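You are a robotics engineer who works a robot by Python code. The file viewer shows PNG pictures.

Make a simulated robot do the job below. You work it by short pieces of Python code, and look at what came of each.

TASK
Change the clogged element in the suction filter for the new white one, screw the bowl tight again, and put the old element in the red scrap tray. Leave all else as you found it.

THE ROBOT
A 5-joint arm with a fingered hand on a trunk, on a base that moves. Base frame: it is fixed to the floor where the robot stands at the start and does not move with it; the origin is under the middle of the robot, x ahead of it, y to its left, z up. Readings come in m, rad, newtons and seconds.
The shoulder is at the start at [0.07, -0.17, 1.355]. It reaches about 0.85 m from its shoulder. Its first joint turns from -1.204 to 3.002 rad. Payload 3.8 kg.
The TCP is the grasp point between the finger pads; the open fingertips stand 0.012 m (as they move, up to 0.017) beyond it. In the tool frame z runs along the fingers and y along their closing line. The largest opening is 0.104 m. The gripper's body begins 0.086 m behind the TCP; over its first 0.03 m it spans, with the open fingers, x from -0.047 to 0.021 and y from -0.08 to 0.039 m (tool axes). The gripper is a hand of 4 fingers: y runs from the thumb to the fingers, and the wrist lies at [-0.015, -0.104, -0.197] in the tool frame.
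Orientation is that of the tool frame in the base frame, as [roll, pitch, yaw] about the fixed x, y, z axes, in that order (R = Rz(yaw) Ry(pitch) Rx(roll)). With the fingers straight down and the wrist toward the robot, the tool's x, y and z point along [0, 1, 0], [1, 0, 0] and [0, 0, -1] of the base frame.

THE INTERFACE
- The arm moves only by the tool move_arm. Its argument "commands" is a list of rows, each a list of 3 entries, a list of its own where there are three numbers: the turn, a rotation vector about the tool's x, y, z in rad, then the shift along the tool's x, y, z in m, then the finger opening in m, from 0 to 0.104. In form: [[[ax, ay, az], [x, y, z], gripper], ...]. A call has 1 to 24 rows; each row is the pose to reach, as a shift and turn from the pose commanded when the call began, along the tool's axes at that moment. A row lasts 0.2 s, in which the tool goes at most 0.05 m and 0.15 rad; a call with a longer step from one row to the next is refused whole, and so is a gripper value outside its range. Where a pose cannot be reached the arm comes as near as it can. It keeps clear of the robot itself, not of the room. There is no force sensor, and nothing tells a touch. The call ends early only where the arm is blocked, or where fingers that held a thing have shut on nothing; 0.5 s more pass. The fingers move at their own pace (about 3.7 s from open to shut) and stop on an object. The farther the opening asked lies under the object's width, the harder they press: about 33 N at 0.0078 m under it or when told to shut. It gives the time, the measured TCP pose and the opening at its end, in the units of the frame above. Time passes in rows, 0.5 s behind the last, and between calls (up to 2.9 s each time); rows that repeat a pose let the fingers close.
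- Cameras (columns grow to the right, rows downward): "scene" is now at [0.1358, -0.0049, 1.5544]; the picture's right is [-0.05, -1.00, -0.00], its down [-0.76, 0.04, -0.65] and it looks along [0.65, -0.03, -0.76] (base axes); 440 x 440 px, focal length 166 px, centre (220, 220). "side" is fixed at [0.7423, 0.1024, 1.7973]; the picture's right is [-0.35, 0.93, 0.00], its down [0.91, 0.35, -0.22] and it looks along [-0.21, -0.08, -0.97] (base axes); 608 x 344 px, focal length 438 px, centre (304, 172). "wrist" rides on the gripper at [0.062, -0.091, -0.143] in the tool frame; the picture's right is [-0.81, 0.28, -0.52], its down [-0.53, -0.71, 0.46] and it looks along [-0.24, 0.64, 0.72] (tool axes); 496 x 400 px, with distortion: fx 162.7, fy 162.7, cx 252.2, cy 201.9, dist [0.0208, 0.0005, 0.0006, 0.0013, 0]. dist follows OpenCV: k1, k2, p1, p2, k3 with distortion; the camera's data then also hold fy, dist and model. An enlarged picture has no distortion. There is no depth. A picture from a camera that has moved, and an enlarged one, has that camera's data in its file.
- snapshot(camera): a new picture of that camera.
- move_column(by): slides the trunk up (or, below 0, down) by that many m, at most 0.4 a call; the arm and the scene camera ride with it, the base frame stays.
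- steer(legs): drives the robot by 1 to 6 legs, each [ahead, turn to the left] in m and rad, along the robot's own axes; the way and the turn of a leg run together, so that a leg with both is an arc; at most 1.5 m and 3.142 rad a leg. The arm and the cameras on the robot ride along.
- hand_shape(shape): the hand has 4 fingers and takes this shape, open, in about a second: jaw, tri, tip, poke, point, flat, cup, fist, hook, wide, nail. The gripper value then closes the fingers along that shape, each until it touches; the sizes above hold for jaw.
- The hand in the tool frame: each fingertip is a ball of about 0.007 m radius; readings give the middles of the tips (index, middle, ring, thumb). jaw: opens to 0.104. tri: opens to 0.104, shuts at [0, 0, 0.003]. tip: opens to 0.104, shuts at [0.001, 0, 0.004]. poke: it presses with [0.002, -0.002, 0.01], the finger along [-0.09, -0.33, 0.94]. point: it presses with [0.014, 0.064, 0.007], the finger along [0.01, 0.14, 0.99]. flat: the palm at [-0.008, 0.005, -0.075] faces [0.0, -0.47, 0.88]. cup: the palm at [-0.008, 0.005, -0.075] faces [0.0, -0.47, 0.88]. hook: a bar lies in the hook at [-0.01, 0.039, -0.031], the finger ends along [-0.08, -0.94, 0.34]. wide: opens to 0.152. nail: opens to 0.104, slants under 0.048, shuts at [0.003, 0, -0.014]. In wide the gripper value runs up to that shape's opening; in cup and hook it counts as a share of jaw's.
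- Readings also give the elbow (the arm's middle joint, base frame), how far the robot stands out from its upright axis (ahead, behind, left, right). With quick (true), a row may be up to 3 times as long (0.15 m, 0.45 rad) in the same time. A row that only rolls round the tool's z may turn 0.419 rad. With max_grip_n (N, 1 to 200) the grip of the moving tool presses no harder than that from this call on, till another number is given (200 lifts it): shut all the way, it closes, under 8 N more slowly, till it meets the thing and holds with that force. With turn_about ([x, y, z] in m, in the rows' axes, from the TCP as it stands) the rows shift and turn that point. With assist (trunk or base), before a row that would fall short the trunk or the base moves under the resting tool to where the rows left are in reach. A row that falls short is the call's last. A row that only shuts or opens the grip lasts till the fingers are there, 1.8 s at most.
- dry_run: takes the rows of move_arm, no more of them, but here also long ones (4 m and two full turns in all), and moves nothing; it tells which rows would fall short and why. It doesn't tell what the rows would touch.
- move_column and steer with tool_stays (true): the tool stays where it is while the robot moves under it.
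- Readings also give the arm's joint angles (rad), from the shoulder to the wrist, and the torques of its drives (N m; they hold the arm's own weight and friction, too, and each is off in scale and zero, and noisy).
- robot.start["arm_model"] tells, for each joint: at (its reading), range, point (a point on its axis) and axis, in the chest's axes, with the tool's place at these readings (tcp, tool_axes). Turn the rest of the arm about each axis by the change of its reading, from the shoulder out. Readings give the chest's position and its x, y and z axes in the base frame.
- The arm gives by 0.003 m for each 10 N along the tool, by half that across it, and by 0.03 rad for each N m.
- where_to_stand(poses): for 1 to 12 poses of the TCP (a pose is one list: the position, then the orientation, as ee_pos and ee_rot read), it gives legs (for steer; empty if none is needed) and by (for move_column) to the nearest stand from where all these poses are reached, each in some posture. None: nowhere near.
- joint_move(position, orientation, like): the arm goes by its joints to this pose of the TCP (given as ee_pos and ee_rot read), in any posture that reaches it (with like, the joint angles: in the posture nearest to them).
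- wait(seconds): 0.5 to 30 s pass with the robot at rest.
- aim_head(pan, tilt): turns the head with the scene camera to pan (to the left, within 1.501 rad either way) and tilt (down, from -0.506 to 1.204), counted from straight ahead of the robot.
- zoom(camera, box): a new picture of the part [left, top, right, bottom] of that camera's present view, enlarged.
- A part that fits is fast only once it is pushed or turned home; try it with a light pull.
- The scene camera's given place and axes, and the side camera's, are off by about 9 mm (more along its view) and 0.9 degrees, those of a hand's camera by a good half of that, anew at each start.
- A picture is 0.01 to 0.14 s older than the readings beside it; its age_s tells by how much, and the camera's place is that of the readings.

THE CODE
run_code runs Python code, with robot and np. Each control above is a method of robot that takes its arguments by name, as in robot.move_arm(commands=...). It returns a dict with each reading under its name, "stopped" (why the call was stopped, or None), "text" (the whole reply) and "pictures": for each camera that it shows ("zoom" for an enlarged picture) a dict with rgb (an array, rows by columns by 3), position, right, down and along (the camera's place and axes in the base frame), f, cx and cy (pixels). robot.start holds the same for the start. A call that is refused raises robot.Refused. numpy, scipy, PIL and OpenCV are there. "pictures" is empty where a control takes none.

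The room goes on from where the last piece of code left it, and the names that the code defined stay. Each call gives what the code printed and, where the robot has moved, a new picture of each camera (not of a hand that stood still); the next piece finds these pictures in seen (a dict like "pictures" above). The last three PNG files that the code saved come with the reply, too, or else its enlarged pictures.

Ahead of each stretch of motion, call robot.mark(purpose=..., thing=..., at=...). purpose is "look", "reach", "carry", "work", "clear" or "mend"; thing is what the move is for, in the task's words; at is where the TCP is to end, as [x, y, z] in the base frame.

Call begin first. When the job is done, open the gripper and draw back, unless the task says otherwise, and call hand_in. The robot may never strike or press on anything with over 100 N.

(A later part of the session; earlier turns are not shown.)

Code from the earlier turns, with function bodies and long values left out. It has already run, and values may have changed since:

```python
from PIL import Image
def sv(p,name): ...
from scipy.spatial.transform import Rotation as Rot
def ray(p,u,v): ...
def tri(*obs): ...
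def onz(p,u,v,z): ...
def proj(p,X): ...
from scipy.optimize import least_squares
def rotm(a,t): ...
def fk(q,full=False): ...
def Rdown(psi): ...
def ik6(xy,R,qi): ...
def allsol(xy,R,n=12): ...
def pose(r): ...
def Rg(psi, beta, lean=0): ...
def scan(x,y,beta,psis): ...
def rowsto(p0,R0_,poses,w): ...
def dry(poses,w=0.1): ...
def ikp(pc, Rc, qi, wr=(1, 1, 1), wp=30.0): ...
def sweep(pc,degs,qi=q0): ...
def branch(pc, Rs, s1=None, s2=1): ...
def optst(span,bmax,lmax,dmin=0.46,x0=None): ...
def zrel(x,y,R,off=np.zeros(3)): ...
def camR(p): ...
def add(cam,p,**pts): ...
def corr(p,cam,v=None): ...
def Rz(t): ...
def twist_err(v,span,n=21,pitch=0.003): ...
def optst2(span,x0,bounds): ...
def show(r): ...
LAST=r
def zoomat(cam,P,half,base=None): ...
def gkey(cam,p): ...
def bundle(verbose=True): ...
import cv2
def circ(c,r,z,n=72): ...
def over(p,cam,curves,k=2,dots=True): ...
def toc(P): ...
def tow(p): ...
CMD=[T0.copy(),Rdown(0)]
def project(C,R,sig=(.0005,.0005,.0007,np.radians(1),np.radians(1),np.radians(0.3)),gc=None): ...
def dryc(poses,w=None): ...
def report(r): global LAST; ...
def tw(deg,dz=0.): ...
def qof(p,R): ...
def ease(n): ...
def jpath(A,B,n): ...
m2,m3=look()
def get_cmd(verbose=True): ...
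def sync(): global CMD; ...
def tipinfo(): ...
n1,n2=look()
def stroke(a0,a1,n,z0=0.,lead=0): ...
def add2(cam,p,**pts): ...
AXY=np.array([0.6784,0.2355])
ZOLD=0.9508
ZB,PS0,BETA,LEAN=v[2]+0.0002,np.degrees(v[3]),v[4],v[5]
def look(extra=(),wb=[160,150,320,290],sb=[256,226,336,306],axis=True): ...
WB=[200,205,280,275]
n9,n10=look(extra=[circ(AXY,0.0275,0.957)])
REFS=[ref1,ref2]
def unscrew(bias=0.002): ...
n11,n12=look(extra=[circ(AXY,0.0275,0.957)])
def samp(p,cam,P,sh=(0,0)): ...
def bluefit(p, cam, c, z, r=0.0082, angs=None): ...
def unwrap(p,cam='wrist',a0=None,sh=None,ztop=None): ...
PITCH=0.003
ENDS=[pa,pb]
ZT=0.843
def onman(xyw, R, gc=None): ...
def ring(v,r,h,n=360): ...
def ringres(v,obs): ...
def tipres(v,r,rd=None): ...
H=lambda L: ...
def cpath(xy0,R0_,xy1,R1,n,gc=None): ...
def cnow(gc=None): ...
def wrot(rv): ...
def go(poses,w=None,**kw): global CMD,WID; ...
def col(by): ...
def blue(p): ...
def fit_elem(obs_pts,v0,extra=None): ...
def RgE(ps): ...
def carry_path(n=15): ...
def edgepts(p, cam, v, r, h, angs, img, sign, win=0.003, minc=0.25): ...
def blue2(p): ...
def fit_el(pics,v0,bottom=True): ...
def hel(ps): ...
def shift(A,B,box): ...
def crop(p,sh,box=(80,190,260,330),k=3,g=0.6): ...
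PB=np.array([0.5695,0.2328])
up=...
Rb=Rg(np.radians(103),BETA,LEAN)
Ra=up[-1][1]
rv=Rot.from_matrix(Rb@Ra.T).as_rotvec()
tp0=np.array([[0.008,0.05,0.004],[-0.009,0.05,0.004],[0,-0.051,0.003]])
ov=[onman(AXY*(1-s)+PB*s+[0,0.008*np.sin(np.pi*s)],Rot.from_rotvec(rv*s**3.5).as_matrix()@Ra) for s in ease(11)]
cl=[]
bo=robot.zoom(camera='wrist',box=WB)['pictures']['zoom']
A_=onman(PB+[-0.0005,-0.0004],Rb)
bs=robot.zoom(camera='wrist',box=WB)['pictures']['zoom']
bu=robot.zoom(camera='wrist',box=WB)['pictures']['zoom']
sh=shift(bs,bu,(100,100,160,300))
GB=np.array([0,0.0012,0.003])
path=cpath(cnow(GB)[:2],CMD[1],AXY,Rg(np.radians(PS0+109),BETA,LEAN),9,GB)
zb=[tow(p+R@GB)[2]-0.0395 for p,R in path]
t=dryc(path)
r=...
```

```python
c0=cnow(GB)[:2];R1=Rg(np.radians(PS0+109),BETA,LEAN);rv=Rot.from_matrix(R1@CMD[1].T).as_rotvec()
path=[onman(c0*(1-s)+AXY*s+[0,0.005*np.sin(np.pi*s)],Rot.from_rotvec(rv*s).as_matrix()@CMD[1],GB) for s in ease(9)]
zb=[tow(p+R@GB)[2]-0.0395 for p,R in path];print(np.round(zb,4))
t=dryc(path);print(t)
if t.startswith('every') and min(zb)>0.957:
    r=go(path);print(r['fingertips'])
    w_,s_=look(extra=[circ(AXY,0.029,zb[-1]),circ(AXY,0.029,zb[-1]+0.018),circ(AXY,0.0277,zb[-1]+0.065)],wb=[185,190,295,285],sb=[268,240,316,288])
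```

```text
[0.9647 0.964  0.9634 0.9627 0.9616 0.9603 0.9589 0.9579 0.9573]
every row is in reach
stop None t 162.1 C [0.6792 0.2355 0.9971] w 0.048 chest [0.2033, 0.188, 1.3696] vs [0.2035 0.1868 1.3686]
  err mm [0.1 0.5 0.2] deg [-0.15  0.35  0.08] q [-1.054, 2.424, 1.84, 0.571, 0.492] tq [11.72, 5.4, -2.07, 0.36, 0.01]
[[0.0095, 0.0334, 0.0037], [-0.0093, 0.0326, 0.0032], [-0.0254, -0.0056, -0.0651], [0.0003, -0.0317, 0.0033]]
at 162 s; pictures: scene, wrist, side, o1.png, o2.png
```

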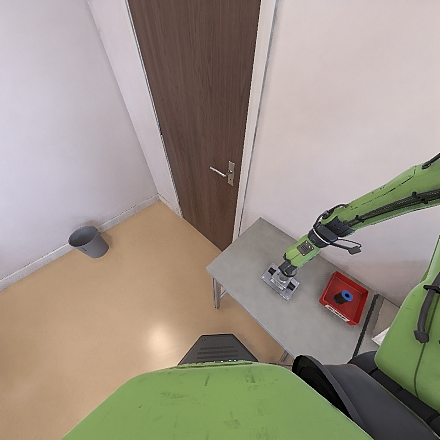

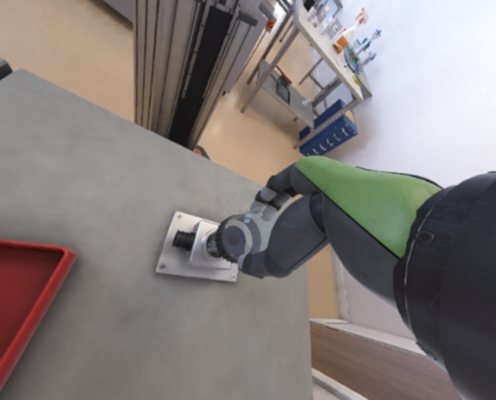

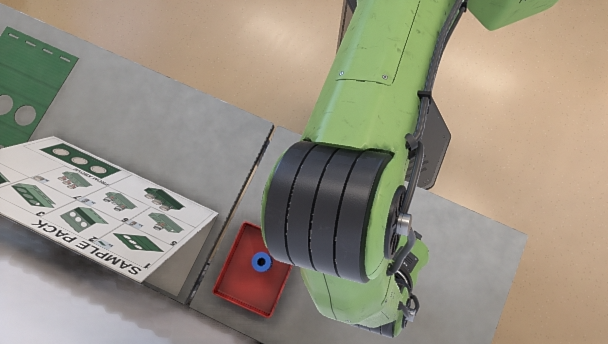

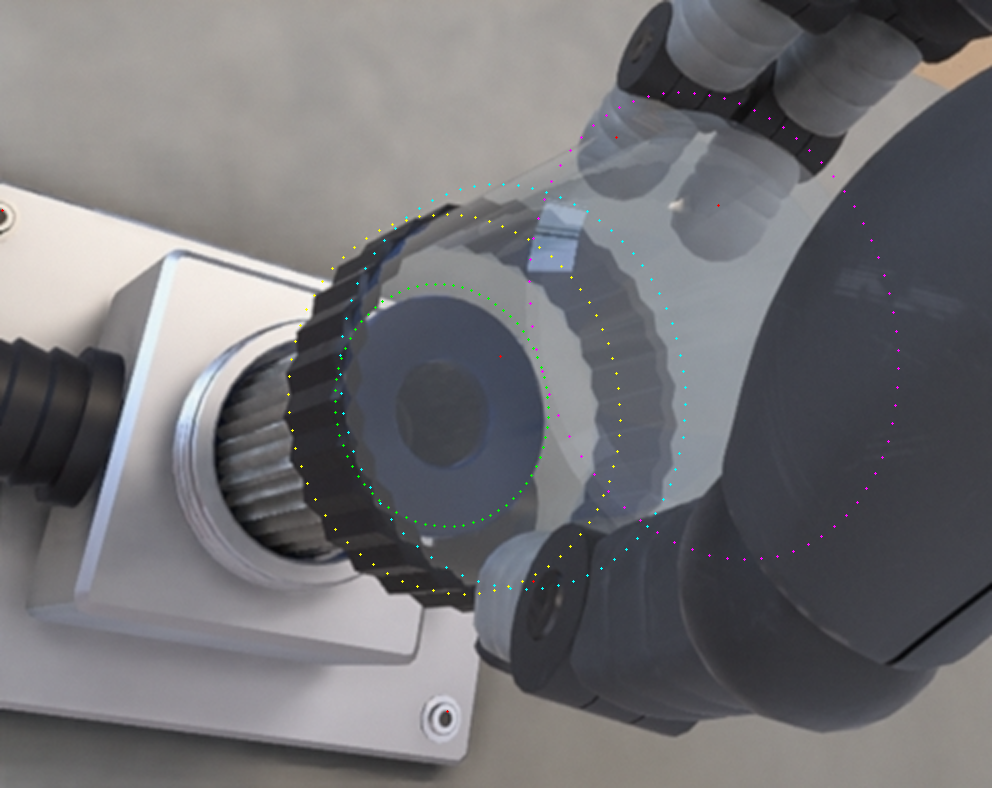

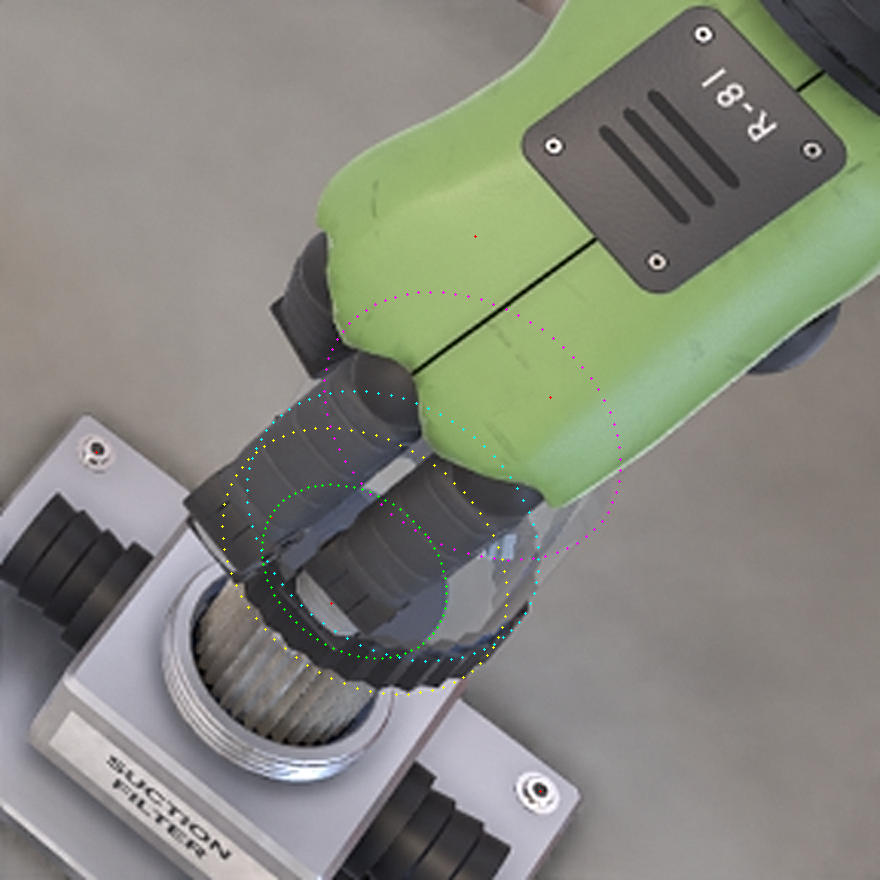

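```python
for by in (-0.009,-0.010,-0.010,-0.010,-0.010):
    r=col(by)
    bn=robot.zoom(camera='wrist',box=WB)['pictures']['zoom'];sh=shift(bu,bn,(108,130,150,280));print('   in-hand',sh)
    assert np.abs(sh).max()<8 and r['joint torques'][0]>9.3
sync();print(r['fingertips'])
zb=cnow(GB)[2]-0.0395
w_,s_=look(extra=[circ(AXY,0.029,zb),circ(AXY,0.029,zb+0.018),circ(AXY,0.0277,zb+0.065)],wb=[185,190,295,285],sb=[268,244,316,292])
Image.fromarray(np.hstack([bn['rgb'],ENDS[-2]['rgb']]).astype(np.uint8)).save('o3.png')
```

```text
stop None t 162.9 C [0.6803 0.2356 0.9883] w 0.0478 chest [0.2037, 0.1866, 1.3613] vs [0.2035 0.1868 1.3596]
  err mm [ 0.9 -0.2  0.4] deg [-0.3   0.15  0.05] q [-1.052, 2.426, 1.84, 0.571, 0.494] tq [11.71, 5.89, -2.54, 0.51, 0.02]
   in-hand [0.77 3.78]
stop None t 163.8 C [0.6788 0.2352 0.979 ] w 0.0479 chest [0.2023, 0.1879, 1.3496] vs [0.2035 0.1868 1.3496]
  err mm [-0.4  0.5  1.1] deg [-0.14  0.1   0.01] q [-1.051, 2.424, 1.843, 0.571, 0.494] tq [11.67, 4.94, -2.4, 0.38, -0.04]
   in-hand [-0.04  1.5 ]
stop None t 164.6 C [0.6792 0.2356 0.9692] w 0.0481 chest [0.2036, 0.1875, 1.3405] vs [0.2035 0.1868 1.3396]
  err mm [0.1 0.6 1.3] deg [-0.04  0.15  0.02] q [-1.051, 2.421, 1.841, 0.572, 0.492] tq [11.68, 5.53, -2.33, 0.37, -0.05]
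   in-hand [-6.96  7.84]
stop None t 165.3 C [0.6809 0.2349 0.9573] w 0.0481 chest [0.2033, 0.1868, 1.3291] vs [0.2035 0.1868 1.3296]
  err mm [ 0.9 -1.1 -0.6] deg [-0.04  0.15  0.02] q [-1.051, 2.423, 1.843, 0.571, 0.494] tq [12.74, 6.13, -2.41, 0.54, 0.05]
   in-hand [-1.37  1.23]
stop None t 166.0 C [0.6797 0.2347 0.9485] w 0.0481 chest [0.2038, 0.1863, 1.3196] vs [0.2035 0.1868 1.3196]
  err mm [-0.1 -0.4  0.6] deg [-0.04  0.15  0.02] q [-1.051, 2.421, 1.841, 0.572, 0.492] tq [11.99, 5.31, -2.55, 0.5, -0.04]
   in-hand [-0.44  0.48]
cmd - mine mm [ 0.6  0.  -0.1] deg [ 0.07  0.02 -0.01] | meas - cmd [-0.7 -0.5  0.7] fit 0.001
[[0.0095, 0.0334, 0.0037], [-0.009, 0.0334, 0.0043], [-0.0255, -0.0038, -0.066], [0.0007, -0.0326, 0.0025]]
at 166 s; pictures: scene, wrist, side, o1.png, o2.png, o3.png
```

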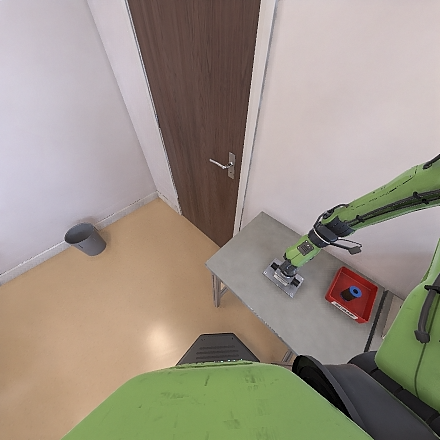

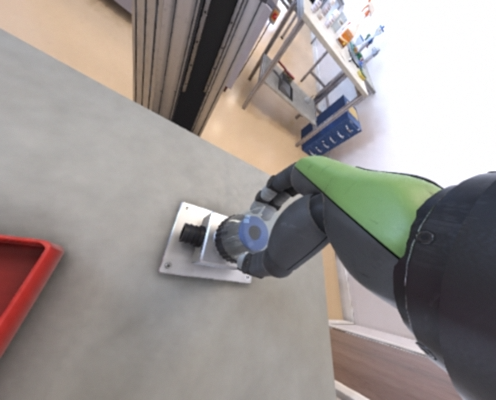

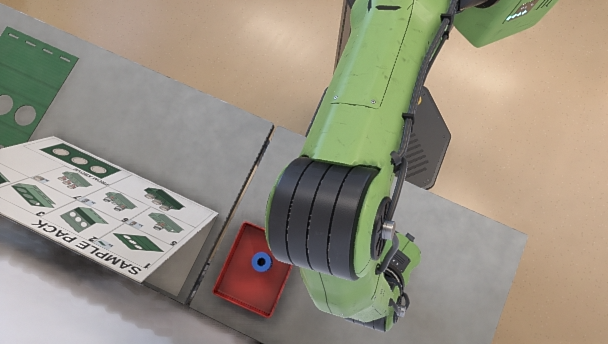

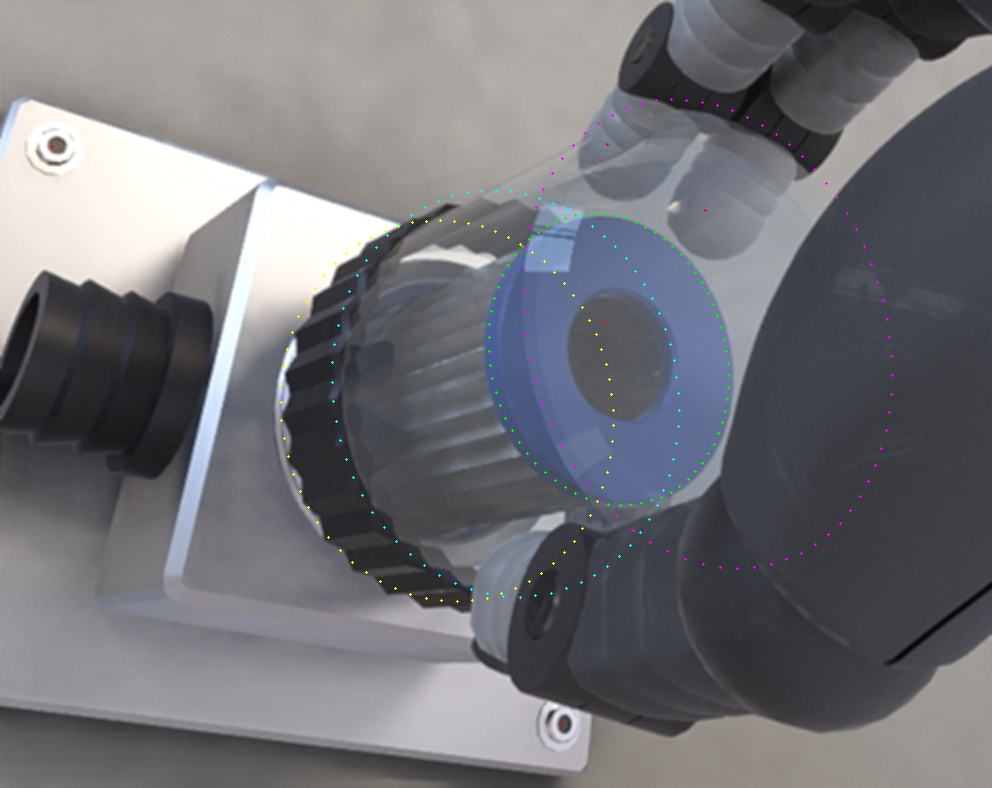

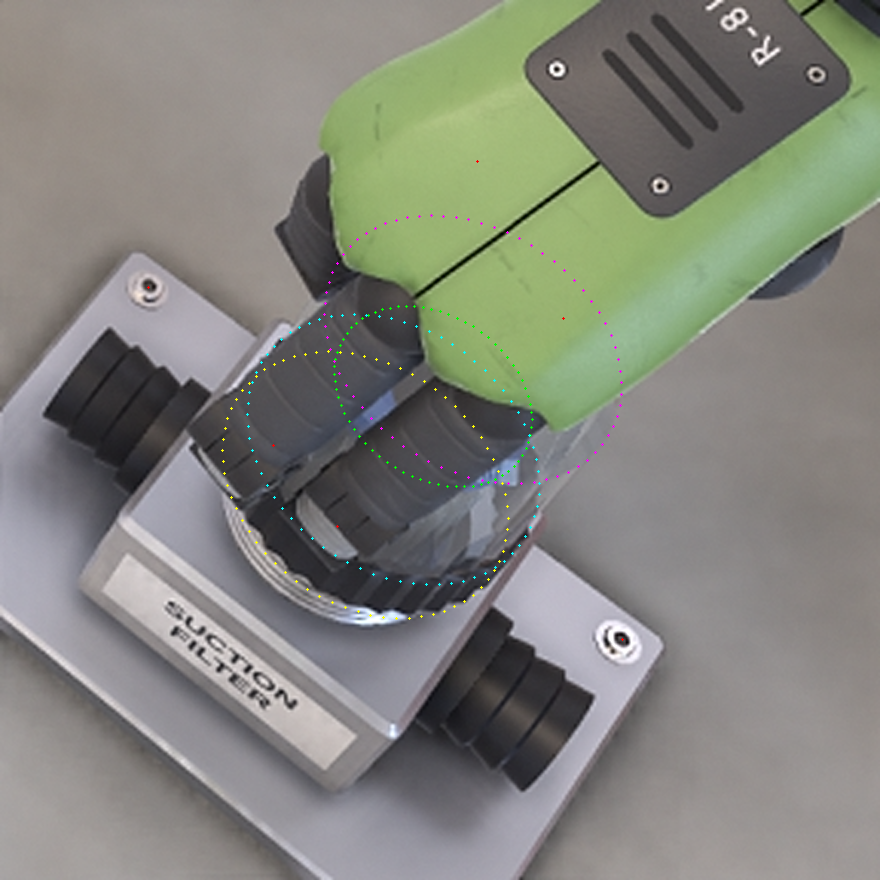

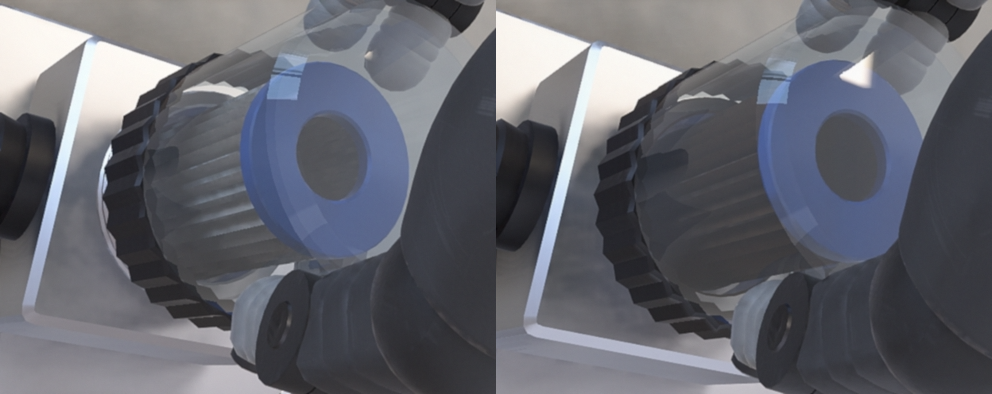

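```python
wc,scn=corr(w_,'wrist'),corr(s_,'scene')
def dark(p): 
    g=cv2.GaussianBlur(np.asarray(p['rgb']).astype(np.float32).mean(-1),(0,0),0.7);return np.clip((g-45)/70,0,1)
def fit_bowl(pics,v0,tips=True,RM=0.0282):
    v=np.array(v0,float)
    for win in (0.004,0.0025):
        obs=[]
        for p,cam,angs in pics:
            pc=corr(p,cam);dv=pc['position'][:2]-v[:2];a0=np.degrees(np.arctan2(dv[1],dv[0]))
            obs.append((pc,RM,0,edgepts(p,cam,v,RM,0,a0+angs,dark(p),1,win,0.2)))
        s=least_squares(lambda x:np.r_[ringres(x,obs),(3*tipres(x,0.0329) if tips else x[3:])],v,x_scale=[.001]*3+[.02]*2,loss='soft_l1',f_scale=0.0006);v=s.x
    print('n',[len(o[3]) for o in obs],'res',np.median(np.abs(s.fun)).round(5),[np.mean(ringres(v,[o])).round(5) for o in obs])
    return v
AW,AS=np.arange(-75,76,2),np.arange(-20,76,2)
vr=fit_bowl([(n9,'wrist',AW),(n10,'scene',AS)],[*AXY,0.893,0,0],tips=False);print('threaded reference (220 deg out)',vr[:3].round(4))
vr=fit_bowl([(n11,'wrist',AW),(n12,'scene',AS)],[*AXY,0.8945,0,0],tips=False);print('threaded reference (440 deg out)',vr[:3].round(4))
vb=fit_bowl([(w_,'wrist',AW),(s_,'scene',AS)],[0.68,0.2355,0.908,0,0]);print('now',vb[:3].round(4),np.degrees(vb[3:]).round(2))
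vb0=fit_bowl([(w_,'wrist',AW),(s_,'scene',AS)],[0.68,0.2355,0.908,0,0],tips=False);print('now, no lean',vb0[:3].round(4))
tipinfo()
cs=[ring(vb,0.0288,0,72),ring(vb,0.0288,0.018,72),ring(vb,0.0277,0.065,72)]
Image.fromarray(over(w_,'wrist',cs)).save('o1.png');Image.fromarray(over(s_,'scene',cs)).save('o2.png')
```

```text
n [36, 28] res 0.00038 [np.float64(-0.00019), np.float64(0.00029)]
threaded reference (220 deg out) [0.6786 0.2354 0.8906]
n [41, 25] res 0.00045 [np.float64(-0.00018), np.float64(0.00045)]
threaded reference (440 deg out) [0.6789 0.2358 0.8921]
n [76, 48] res 0.00038 [np.float64(-5e-05), np.float64(0.00025)]
now [0.6797 0.2355 0.9081] [-0.02 -1.82]
n [76, 48] res 0.00039 [np.float64(-3e-05), np.float64(0.00025)]
now, no lean [0.6794 0.2356 0.9077]
    i rad 0.0329 ang 176.3 z 0.9432;    m rad 0.0328 ang 143.7 z 0.9444;    t rad 0.0339 ang -22.6 z 0.9526;
at 166 s; pictures: o1.png, o2.png
```

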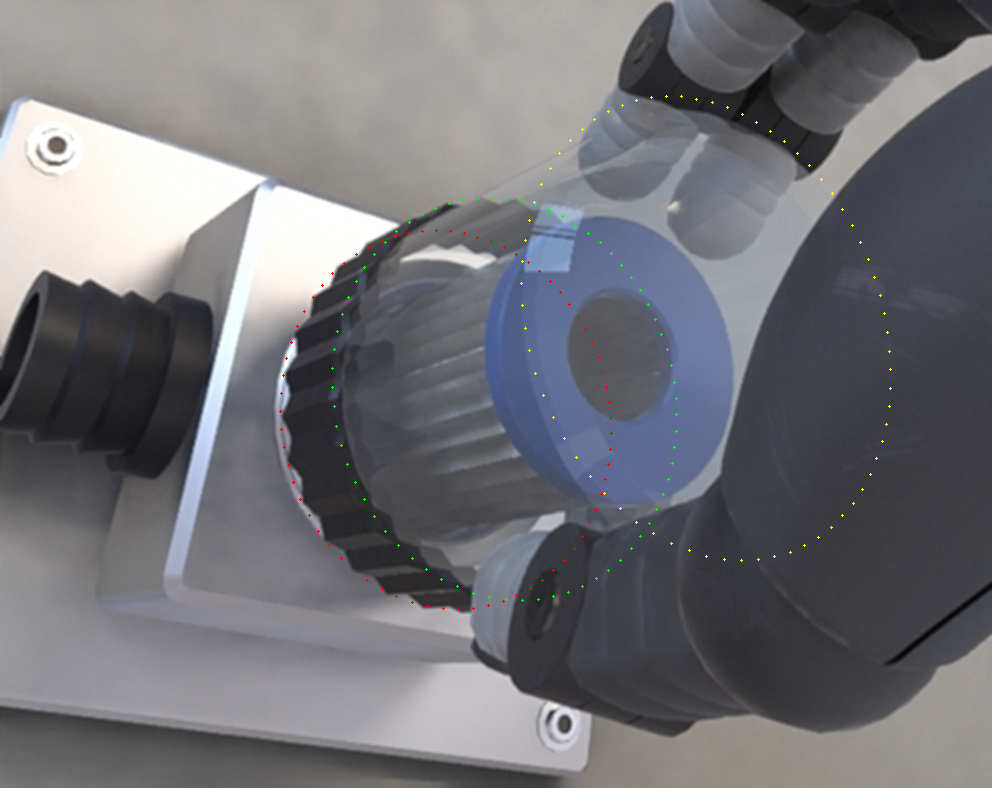

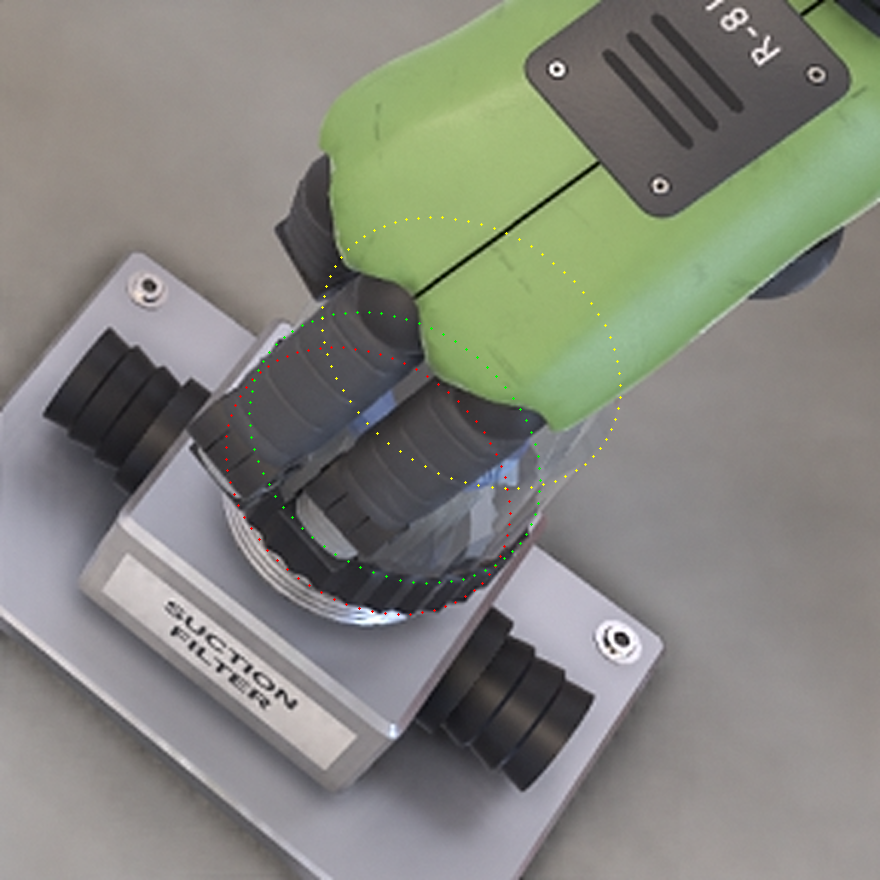

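```python
GC=np.array([0,0.0006,0.003])
z_before=cnow(GB)[2]
A_=tw(PS0+110,110/360*PITCH)[:2]
r=go([A_])
dz=cnow(GB)[2]-z_before;print('dz',dz)
r=col(-0.0065-dz)
w_,s_=look(wb=[185,190,295,285],sb=[268,244,316,292])
vb=fit_bowl([(w_,'wrist',AW),(s_,'scene',AS)],[*AXY,0.9015,0,0]);print('now',vb[:3].round(4),np.degrees(vb[3:]).round(2))
if np.hypot(vb[0]-0.6787,vb[1]-0.2356)<0.0016 and r['joint torques'][0]>9.5:
    r=col(-0.0055);print(r['fingertips']);tipinfo()
    w_,s_=look(wb=[185,190,295,285],sb=[268,244,316,292])
    vb=fit_bowl([(w_,'wrist',AW),(s_,'scene',AS)],[*AXY,0.898,0,0]);print('now',vb[:3].round(4),np.degrees(vb[3:]).round(2))
```

```text
stop None t 166.6 C [0.6779 0.2363 0.9515] w 0.0481 chest [0.2034, 0.1863, 1.3176] vs [0.2035 0.1868 1.3196]
  err mm [0.1 0.9 0. ] deg [0.23 0.16 0.03] q [-1.044, 2.419, 1.831, 0.609, 0.48] tq [12.54, 6.31, -2.4, 0.54, 0.02]
dz 0.0036659653541014636
stop None t 167.4 C [0.68   0.2354 0.9427] w 0.0481 chest [0.2028, 0.1869, 1.3098] vs [0.2035 0.1868 1.3094]
  err mm [ 1.  -1.2  1.4] deg [0.18 0.14 0.02] q [-1.045, 2.419, 1.829, 0.609, 0.48] tq [11.56, 5.69, -2.33, 0.39, -0.03]
n [76, 48] res 0.00032 [np.float64(1e-05), np.float64(0.0002)]
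now [0.6783 0.2362 0.9006] [0.41 1.27]
stop None t 168.1 C [0.6779 0.2362 0.9387] w 0.0484 chest [0.2014, 0.1866, 1.3031] vs [0.2035 0.1868 1.3039]
  err mm [0.  0.8 2.9] deg [-0.02  0.03 -0.  ] q [-1.04, 2.424, 1.834, 0.606, 0.485] tq [10.67, 6.16, -1.83, -0.23, -0.14]
[[0.0093, 0.0321, 0.004], [-0.0079, 0.0323, 0.0041], [-0.0255, -0.0038, -0.066], [0.0014, -0.0341, 0.0028]]
    i rad 0.0330 ang 175.4 z 0.9337;    m rad 0.0333 ang 145.5 z 0.9354;    t rad 0.0339 ang -21.4 z 0.9420;
n [76, 40] res 0.00047 [np.float64(-3e-05), np.float64(0.00049)]
now [0.6787 0.2374 0.8982] [ 2.37 -0.53]
at 168 s; pictures: scene, wrist, side, o1.png, o2.png
```

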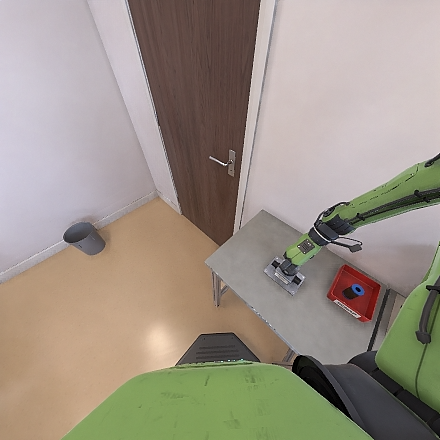

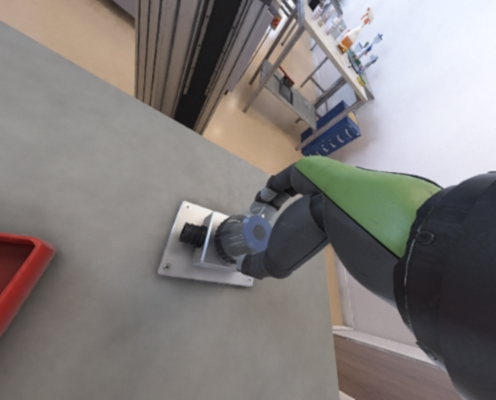

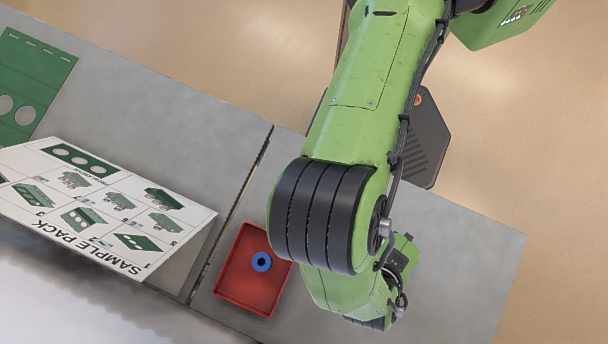

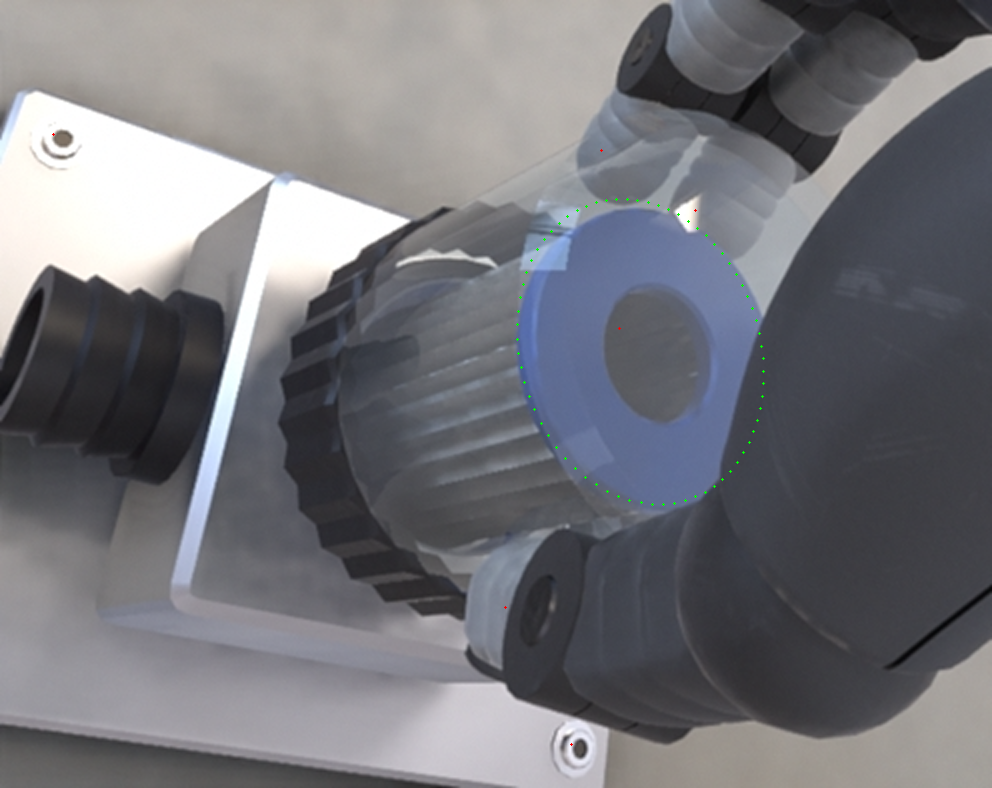

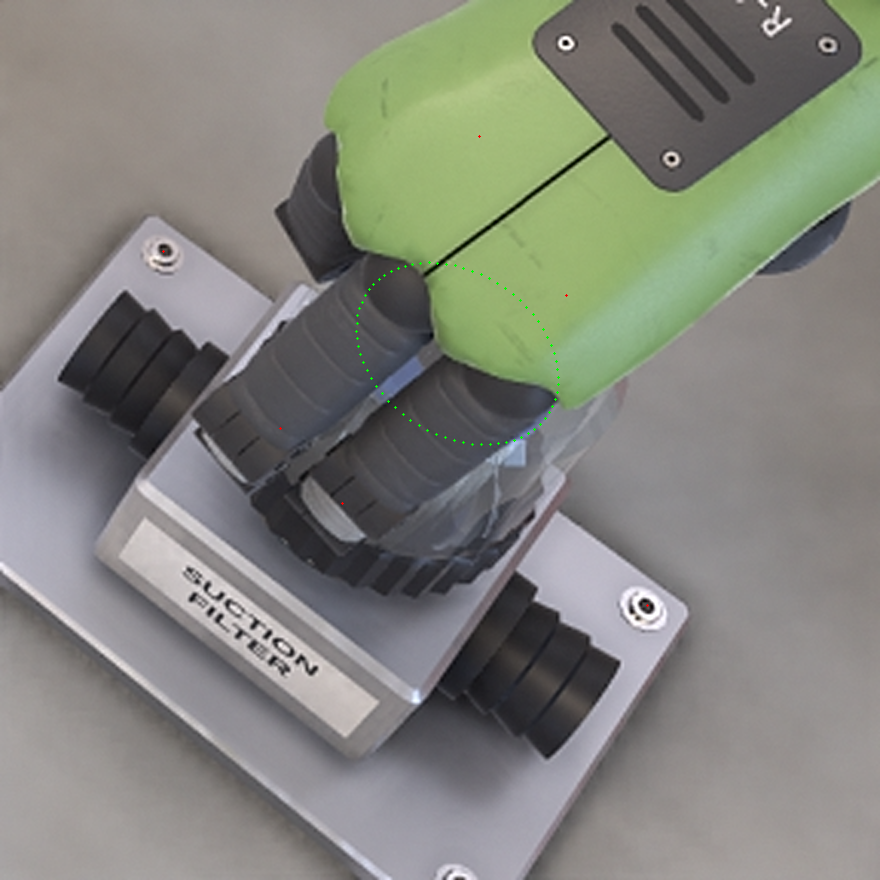

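```python
robot.mark(purpose='work',thing='bowl (screw on)',at=[*AXY.tolist(),0.938])
sync()
S_a=[robot.zoom(camera='wrist',box=WB)['pictures']['zoom']]
r=go([tw(k,(k-PS0)/360*PITCH)[:2] for k in PS0+110-np.r_[3,7,12,18,np.linspace(25,110,13)]]);print(r['fingertips']);tipinfo()
S_b=[robot.zoom(camera='wrist',box=WB)['pictures']['zoom']]
w_,s_=look(wb=[185,190,295,285],sb=[268,244,316,292])
Image.fromarray(np.hstack([unwrap(x,a0=180) for x in REFS[-2:]+S_b]+[unwrap(x,a0=290) for x in ENDS[-3:-1]+S_a])).save('o3.png')
Image.fromarray(np.hstack([REFS[-1]['rgb'],S_b[-1]['rgb']]).astype(np.uint8)).save('o1.png')
```

```text
cmd - mine mm [0.6 0.7 0.1] deg [ 0. -0.  0.] | meas - cmd [-0.6  0.1  2.8] fit 0.0011
stop None t 172.0 C [0.6778 0.2372 0.9369] w 0.0478 chest [0.2008, 0.1866, 1.3055] vs [0.2035 0.1868 1.3039]
  err mm [0.6 1.6 2. ] deg [-0.19 -0.31  0.15] q [-1.018, 2.304, 2.339, -0.782, 2.126] tq [5.94, 5.5, -0.74, 0.34, 0.1]
[[0.0082, 0.0318, 0.0047], [-0.009, 0.0315, 0.0036], [-0.0255, -0.0038, -0.066], [-0.0012, -0.0331, 0.003]]
    i rad 0.0331 ang 67.1 z 0.9315;    m rad 0.0325 ang 37.1 z 0.9345;    t rad 0.0327 ang -130.3 z 0.9400;
at 172 s; pictures: scene, wrist, side, o2.png, o3.png, o1.png
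```

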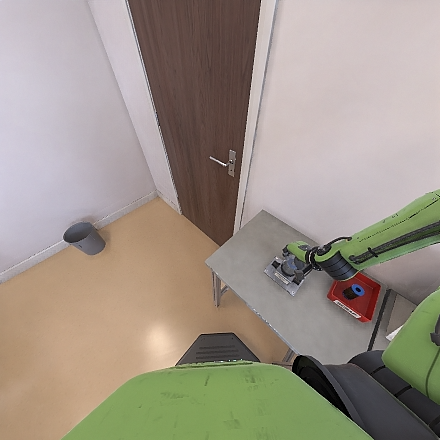

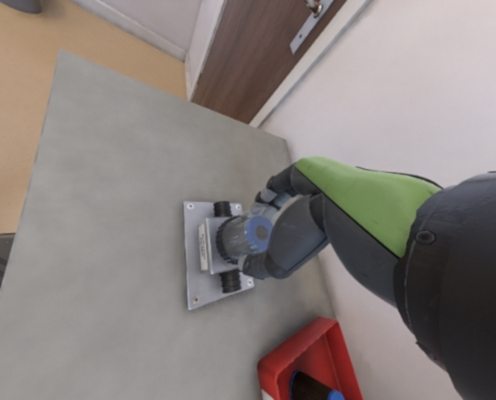

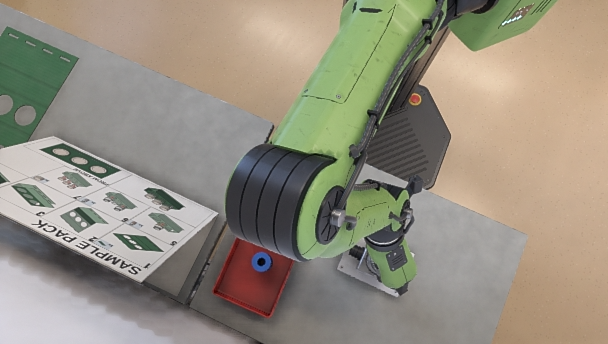

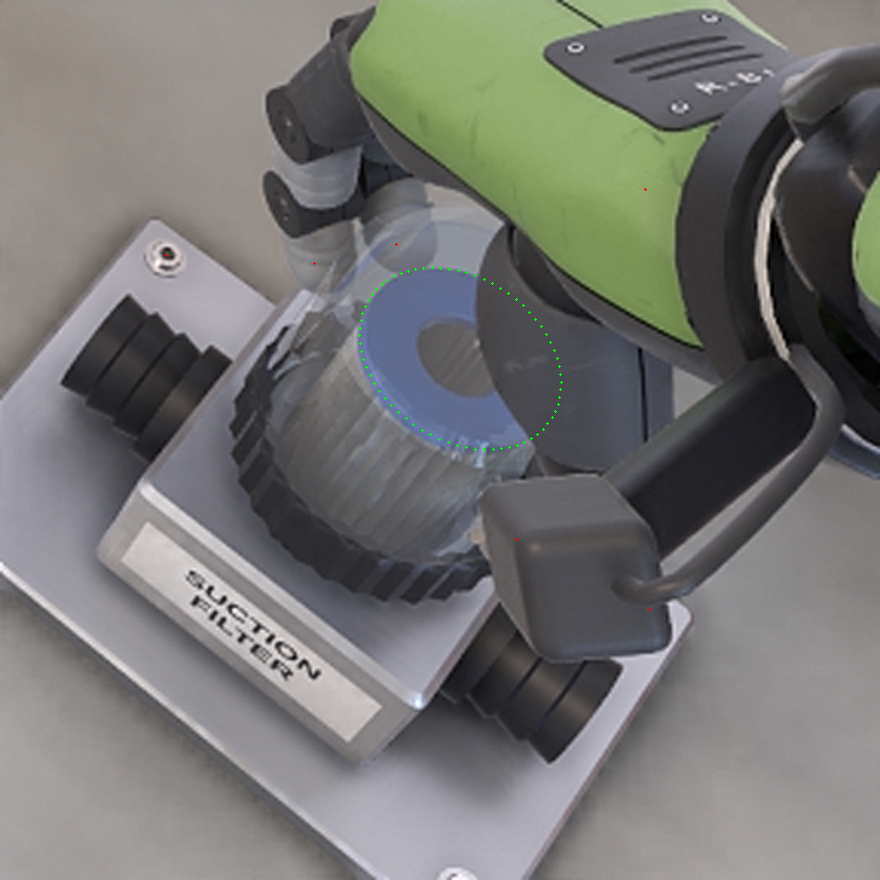

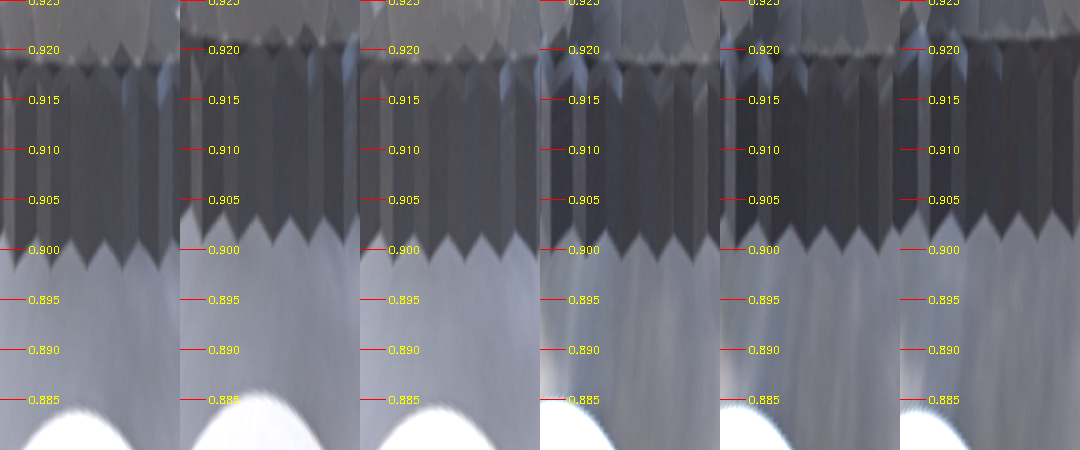

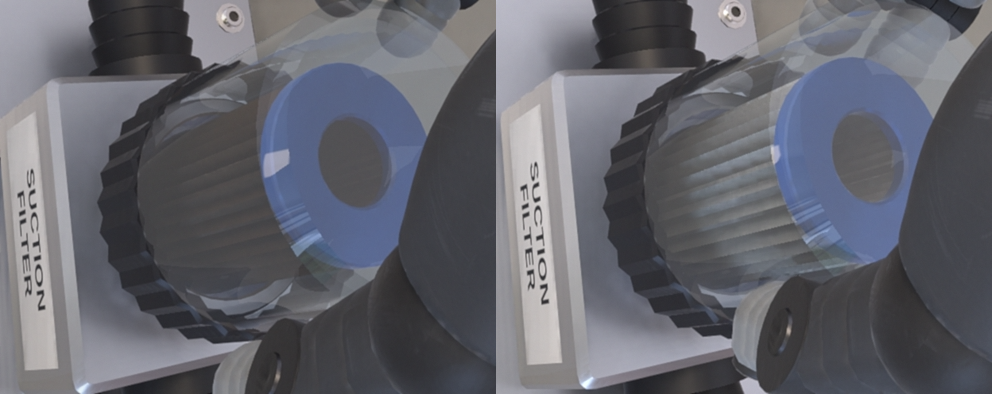

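```python
def gap(p,a0=180):
    sh=bluefit(p,'wrist',AXY,ZOLD);t=np.radians(a0+np.linspace(-22.5,22.5,181));zz=np.linspace(0.910,0.878,321)
    P=np.stack(np.broadcast_arrays(AXY[0]+0.0295*np.cos(t)[None],AXY[1]+0.0295*np.sin(t)[None],zz[:,None]),-1)
    g=cv2.GaussianBlur(samp(p,'wrist',P,sh).mean(-1).astype(np.float32),(0,0),2);dg=g[12:]-g[:-12];zc=zz[6:-6]
    lo=zc<0.888;ze=zc[lo][dg[lo].argmax(0)];zcol=zc[~lo][(np.log(g[12:])-np.log(g[:-12]))[~lo].argmax(0)]
    ph=np.angle(np.sum((zcol-zcol.mean())*np.exp(1j*32*t)))/32
    return round(float(zcol.mean()-np.sort(ze)[-40:].mean())*1000,2),round(float(np.degrees(ph)),1)
print('tight',gap(m2),gap(n1),'out',[gap(x) for x in REFS]);print('now',gap(S_b[-1]))
GC=np.array([0,0.0,0.003])
def screw():
    go([tuple(CMD)]+stroke(PS0,PS0+110,14),[0.062]+[0.072]*14)
    go([tuple(CMD)],0.035)
    r=go(stroke(PS0+110,PS0,14));tipinfo()
    S_b.append(robot.zoom(camera='wrist',box=WB)['pictures']['zoom']);g=gap(S_b[-1]);print('stroke',len(S_b),'gap',g);return g
screw()
Image.fromarray(np.hstack([unwrap(x,a0=180) for x in [m2]+S_b])).save('o3.png')
```

```text
tight (8.49, -3.3) (8.38, -3.2) out [(9.08, -0.5), (10.18, 2.7), (11.36, 4.8), (11.92, -3.3), (12.58, -0.6), (13.96, 0.8), (14.53, 2.4), (15.44, 4.7), (16.77, -4.6)]
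now (16.3, -0.9)
stop None t 176.1 C [0.6782 0.2362 0.9373] w 0.0713 chest [0.2036, 0.1866, 1.3049] vs [0.2035 0.1868 1.3039]
  err mm [0.2 0.6 1.5] deg [ 0.05  0.13 -0.06] q [-1.045, 2.421, 1.836, 0.597, 0.48] tq [11.58, 5.15, -2.36, 0.39, 0.05]
stop None t 177.4 C [0.6791 0.2368 0.936 ] w 0.0491 chest [0.204, 0.1864, 1.3049] vs [0.2035 0.1868 1.3039]
  err mm [1.3 0.4 0.2] deg [0.05 0.13 0.06] q [-1.045, 2.421, 1.834, 0.599, 0.478] tq [11.63, 4.95, -1.6, 0.84, 0.09]
stop None t 180.6 C [0.6793 0.2341 0.9344] w 0.0476 chest [0.2041, 0.1854, 1.3035] vs [0.2035 0.1868 1.3039]
  err mm [-0.3 -1.6 -0.5] deg [ 0.02 -0.19 -0.04] q [-1.018, 2.299, 2.335, -0.778, 2.124] tq [9.93, 6.46, 0.27, -0.04, 0.22]
    i rad 0.0311 ang 62.2 z 0.9295;    m rad 0.0313 ang 30.2 z 0.9331;    t rad 0.0349 ang -126.3 z 0.9376;
stroke 2 gap (15.5, -2.7)
at 181 s; pictures: scene, wrist, side, o3.png
```

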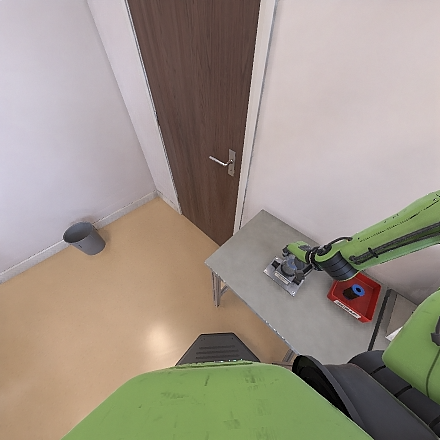

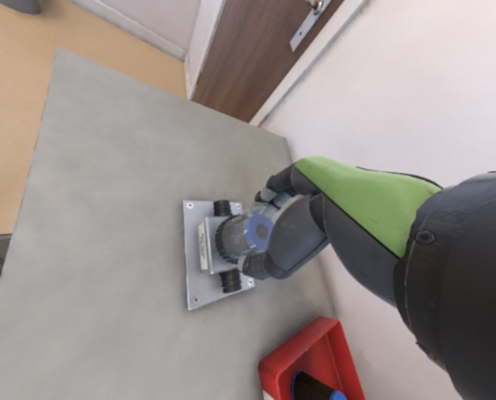

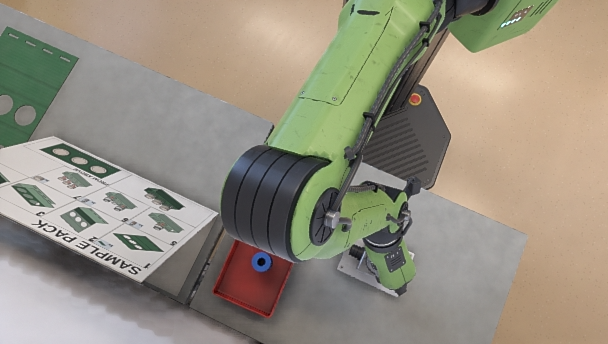

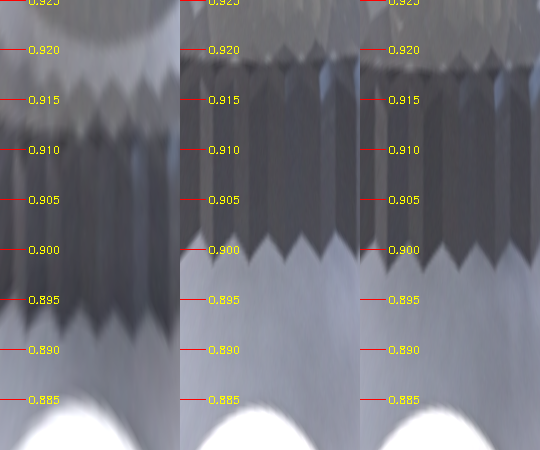

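```python
g=gap(S_b[-1])[0]
for i in range(6):
    g2=screw()[0]
    if g2>g+0.1 or g2<10.2 or abs(LAST['joint torques'][6])>0.5: break
    g=g2
Image.fromarray(np.hstack([unwrap(x,a0=180) for x in [m2]+S_b[-6:]])).save('o3.png')
```

```text
stop None t 184.6 C [0.6784 0.2362 0.9357] w 0.0712 chest [0.2042, 0.1875, 1.306] vs [0.2035 0.1868 1.3039]
  err mm [ 0.4  0.5 -0.1] deg [0.02 0.05 0.17] q [-1.047, 2.417, 1.836, 0.599, 0.473] tq [11.63, 5.68, -2.43, 0.5, -0.01]
stop None t 185.9 C [0.6792 0.2347 0.9363] w 0.0486 chest [0.2044, 0.1872, 1.306] vs [0.2035 0.1868 1.3039]
  err mm [-0.  -1.2  0.5] deg [ 0.12  0.11 -0.22] q [-1.047, 2.416, 1.836, 0.597, 0.476] tq [11.4, 4.93, -1.46, 0.73, 0.06]
stop None t 189.6 C [0.6783 0.2344 0.9356] w 0.0469 chest [0.2035, 0.1855, 1.3038] vs [0.2035 0.1868 1.3039]
  err mm [-0.9 -0.7  0.7] deg [ 0.01 -0.13  0.19] q [-1.019, 2.302, 2.335, -0.778, 2.124] tq [10.17, 6.25, -0.89, -0.49, 0.12]
    i rad 0.0322 ang 67.9 z 0.9309;    m rad 0.0314 ang 35.0 z 0.9320;    t rad 0.0331 ang -128.7 z 0.9393;
stroke 3 gap (14.61, -3.7)
stop None t 193.7 C [0.6773 0.2364 0.9367] w 0.072 chest [0.2034, 0.1866, 1.3043] vs [0.2035 0.1868 1.3039]
  err mm [-0.3  1.4  0.9] deg [ 0.02  0.05 -0.06] q [-1.044, 2.419, 1.838, 0.599, 0.48] tq [11.72, 5.01, -2.59, 0.5, 0.05]
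stop None t 195.0 C [0.6775 0.2364 0.9366] w 0.0484 chest [0.2034, 0.1868, 1.3043] vs [0.2035 0.1868 1.3039]
  err mm [-0.1  1.2  0.8] deg [-0.08  0.    0.04] q [-1.044, 2.419, 1.836, 0.599, 0.478] tq [12.1, 4.95, -1.92, 0.47, 0.05]
stop None t 198.3 C [0.6795 0.2344 0.9348] w 0.0473 chest [0.2033, 0.1862, 1.3045] vs [0.2035 0.1868 1.3039]
  err mm [ 0.  -1.6 -0.1] deg [-0.03 -0.25  0.03] q [-1.019, 2.304, 2.335, -0.782, 2.131] tq [9.63, 5.7, -0.41, -0.19, 0.09]
    i rad 0.0331 ang 62.8 z 0.9301;    m rad 0.0324 ang 31.5 z 0.9327;    t rad 0.0341 ang -126.1 z 0.9377;
stroke 4 gap (13.91, -4.8)
stop None t 202.4 C [0.6785 0.2367 0.9346] w 0.0742 chest [0.2034, 0.1865, 1.304] vs [0.2035 0.1868 1.3039]
  err mm [ 0.8  0.8 -1.2] deg [-0.08  0.    0.04] q [-1.045, 2.423, 1.836, 0.599, 0.478] tq [11.73, 5.51, -2.28, 0.32, 0.04]
stop None t 203.7 C [0.6785 0.2368 0.9351] w 0.0487 chest [0.2034, 0.1867, 1.304] vs [0.2035 0.1868 1.3039]
  err mm [ 0.9  0.8 -0.7] deg [0.07 0.08 0.17] q [-1.045, 2.421, 1.836, 0.6, 0.48] tq [12.43, 5.02, -2.65, 0.43, 0.06]
stop None t 207.2 C [0.6785 0.2358 0.9341] w 0.0466 chest [0.2038, 0.1861, 1.3041] vs [0.2035 0.1868 1.3039]
  err mm [ 0.3  0.1 -0.8] deg [ 0.23 -0.04 -0.22] q [-1.021, 2.307, 2.334, -0.778, 2.138] tq [9.58, 5.55, 0.8, 0.14, 0.08]
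    i rad 0.0322 ang 65.3 z 0.9295;    m rad 0.0328 ang 33.3 z 0.9315;    t rad 0.0334 ang -128.4 z 0.9372;
stroke 5 gap (12.88, -5.3)
stop None t 211.3 C [0.6776 0.236  0.936 ] w 0.0746 chest [0.2041, 0.1867, 1.3058] vs [0.2035 0.1868 1.3039]
  err mm [-0.3  0.9  0.2] deg [-0.03  0.03 -0.01] q [-1.047, 2.421, 1.838, 0.593, 0.478] tq [11.79, 5.69, -2.29, 0.34, 0.04]
stop None t 212.6 C [0.6778 0.236  0.9358] w 0.0481 chest [0.204, 0.1869, 1.3057] vs [0.2035 0.1868 1.3039]
  err mm [-0.2  0.7  0. ] deg [-0.13 -0.03  0.15] q [-1.047, 2.421, 1.836, 0.595, 0.476] tq [12.0, 4.84, -2.15, 0.48, 0.09]
stop None t 215.9 C [0.6796 0.2366 0.9344] w 0.0473 chest [0.204, 0.1867, 1.3037] vs [0.2035 0.1868 1.3039]
  err mm [ 1.6 -0.  -0.5] deg [-0.05 -0.14 -0.16] q [-1.021, 2.307, 2.335, -0.782, 2.133] tq [9.04, 5.95, 0.02, -0.01, 0.11]
    i rad 0.0336 ang 65.8 z 0.9302;    m rad 0.0333 ang 33.5 z 0.9314;    t rad 0.0331 ang -128.4 z 0.9375;
stroke 6 gap (11.8, 2.6)
stop None t 220.1 C [0.6778 0.2356 0.9357] w 0.0724 chest [0.2037, 0.1864, 1.3035] vs [0.2035 0.1868 1.3039]
  err mm [-0.5  0.4 -0.1] deg [ 0.2   0.21 -0.04] q [-1.045, 2.421, 1.836, 0.602, 0.482] tq [11.94, 5.41, -2.04, 0.32, 0.05]
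stop None t 221.5 C [0.6775 0.236  0.9357] w 0.0477 chest [0.2039, 0.187, 1.3035] vs [0.2035 0.1868 1.3039]
  err mm [-0.4  0.9 -0.1] deg [ 0.07  0.21 -0.22] q [-1.044, 2.419, 1.838, 0.6, 0.483] tq [12.14, 4.97, -1.96, 0.55, 0.04]
stop None t 224.9 C [0.6786 0.2359 0.9338] w 0.0465 chest [0.2038, 0.1855, 1.3025] vs [0.2035 0.1868 1.3039]
  err mm [ 0.4  0.2 -1.1] deg [ 0.18 -0.11  0.3 ] q [-1.012, 2.293, 2.335, -0.771, 2.115] tq [9.7, 6.21, -0.73, -0.45, 0.06]
    i rad 0.0329 ang 67.1 z 0.9291;    m rad 0.0326 ang 35.3 z 0.9311;    t rad 0.0332 ang -127.6 z 0.9370;
stroke 7 gap (11.01, 2.1)
stop None t 228.9 C [0.677  0.2355 0.9348] w 0.0737 chest [0.2035, 0.1875, 1.302] vs [0.2035 0.1868 1.3039]
  err mm [-1.1  0.9 -1. ] deg [0.3  0.27 0.03] q [-1.044, 2.419, 1.836, 0.604, 0.48] tq [11.57, 5.78, -2.46, 0.46, -0.02]
stop None t 230.2 C [0.6771 0.2355 0.9348] w 0.0487 chest [0.2033, 0.1876, 1.302] vs [0.2035 0.1868 1.3039]
  err mm [-1.   0.8 -1. ] deg [ 0.15  0.18 -0.33] q [-1.044, 2.417, 1.836, 0.602, 0.482] tq [11.92, 5.03, -2.07, 0.41, 0.02]
stop None t 234.0 C [0.6793 0.2358 0.9343] w 0.0464 chest [0.2041, 0.1859, 1.3051] vs [0.2035 0.1868 1.3039]
  err mm [ 0.9 -0.5 -0.6] deg [ 0.08  0.17 -0.13] q [-1.026, 2.314, 2.33, -0.777, 2.142] tq [12.29, 6.44, 0.08, -0.56, 0.04]
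    i rad 0.0335 ang 65.7 z 0.9292;    m rad 0.0328 ang 33.2 z 0.9312;    t rad 0.0331 ang -129.5 z 0.9380;
stroke 8 gap (10.05, 0.9)
at 234 s; pictures: scene, wrist, side, o3.png
```

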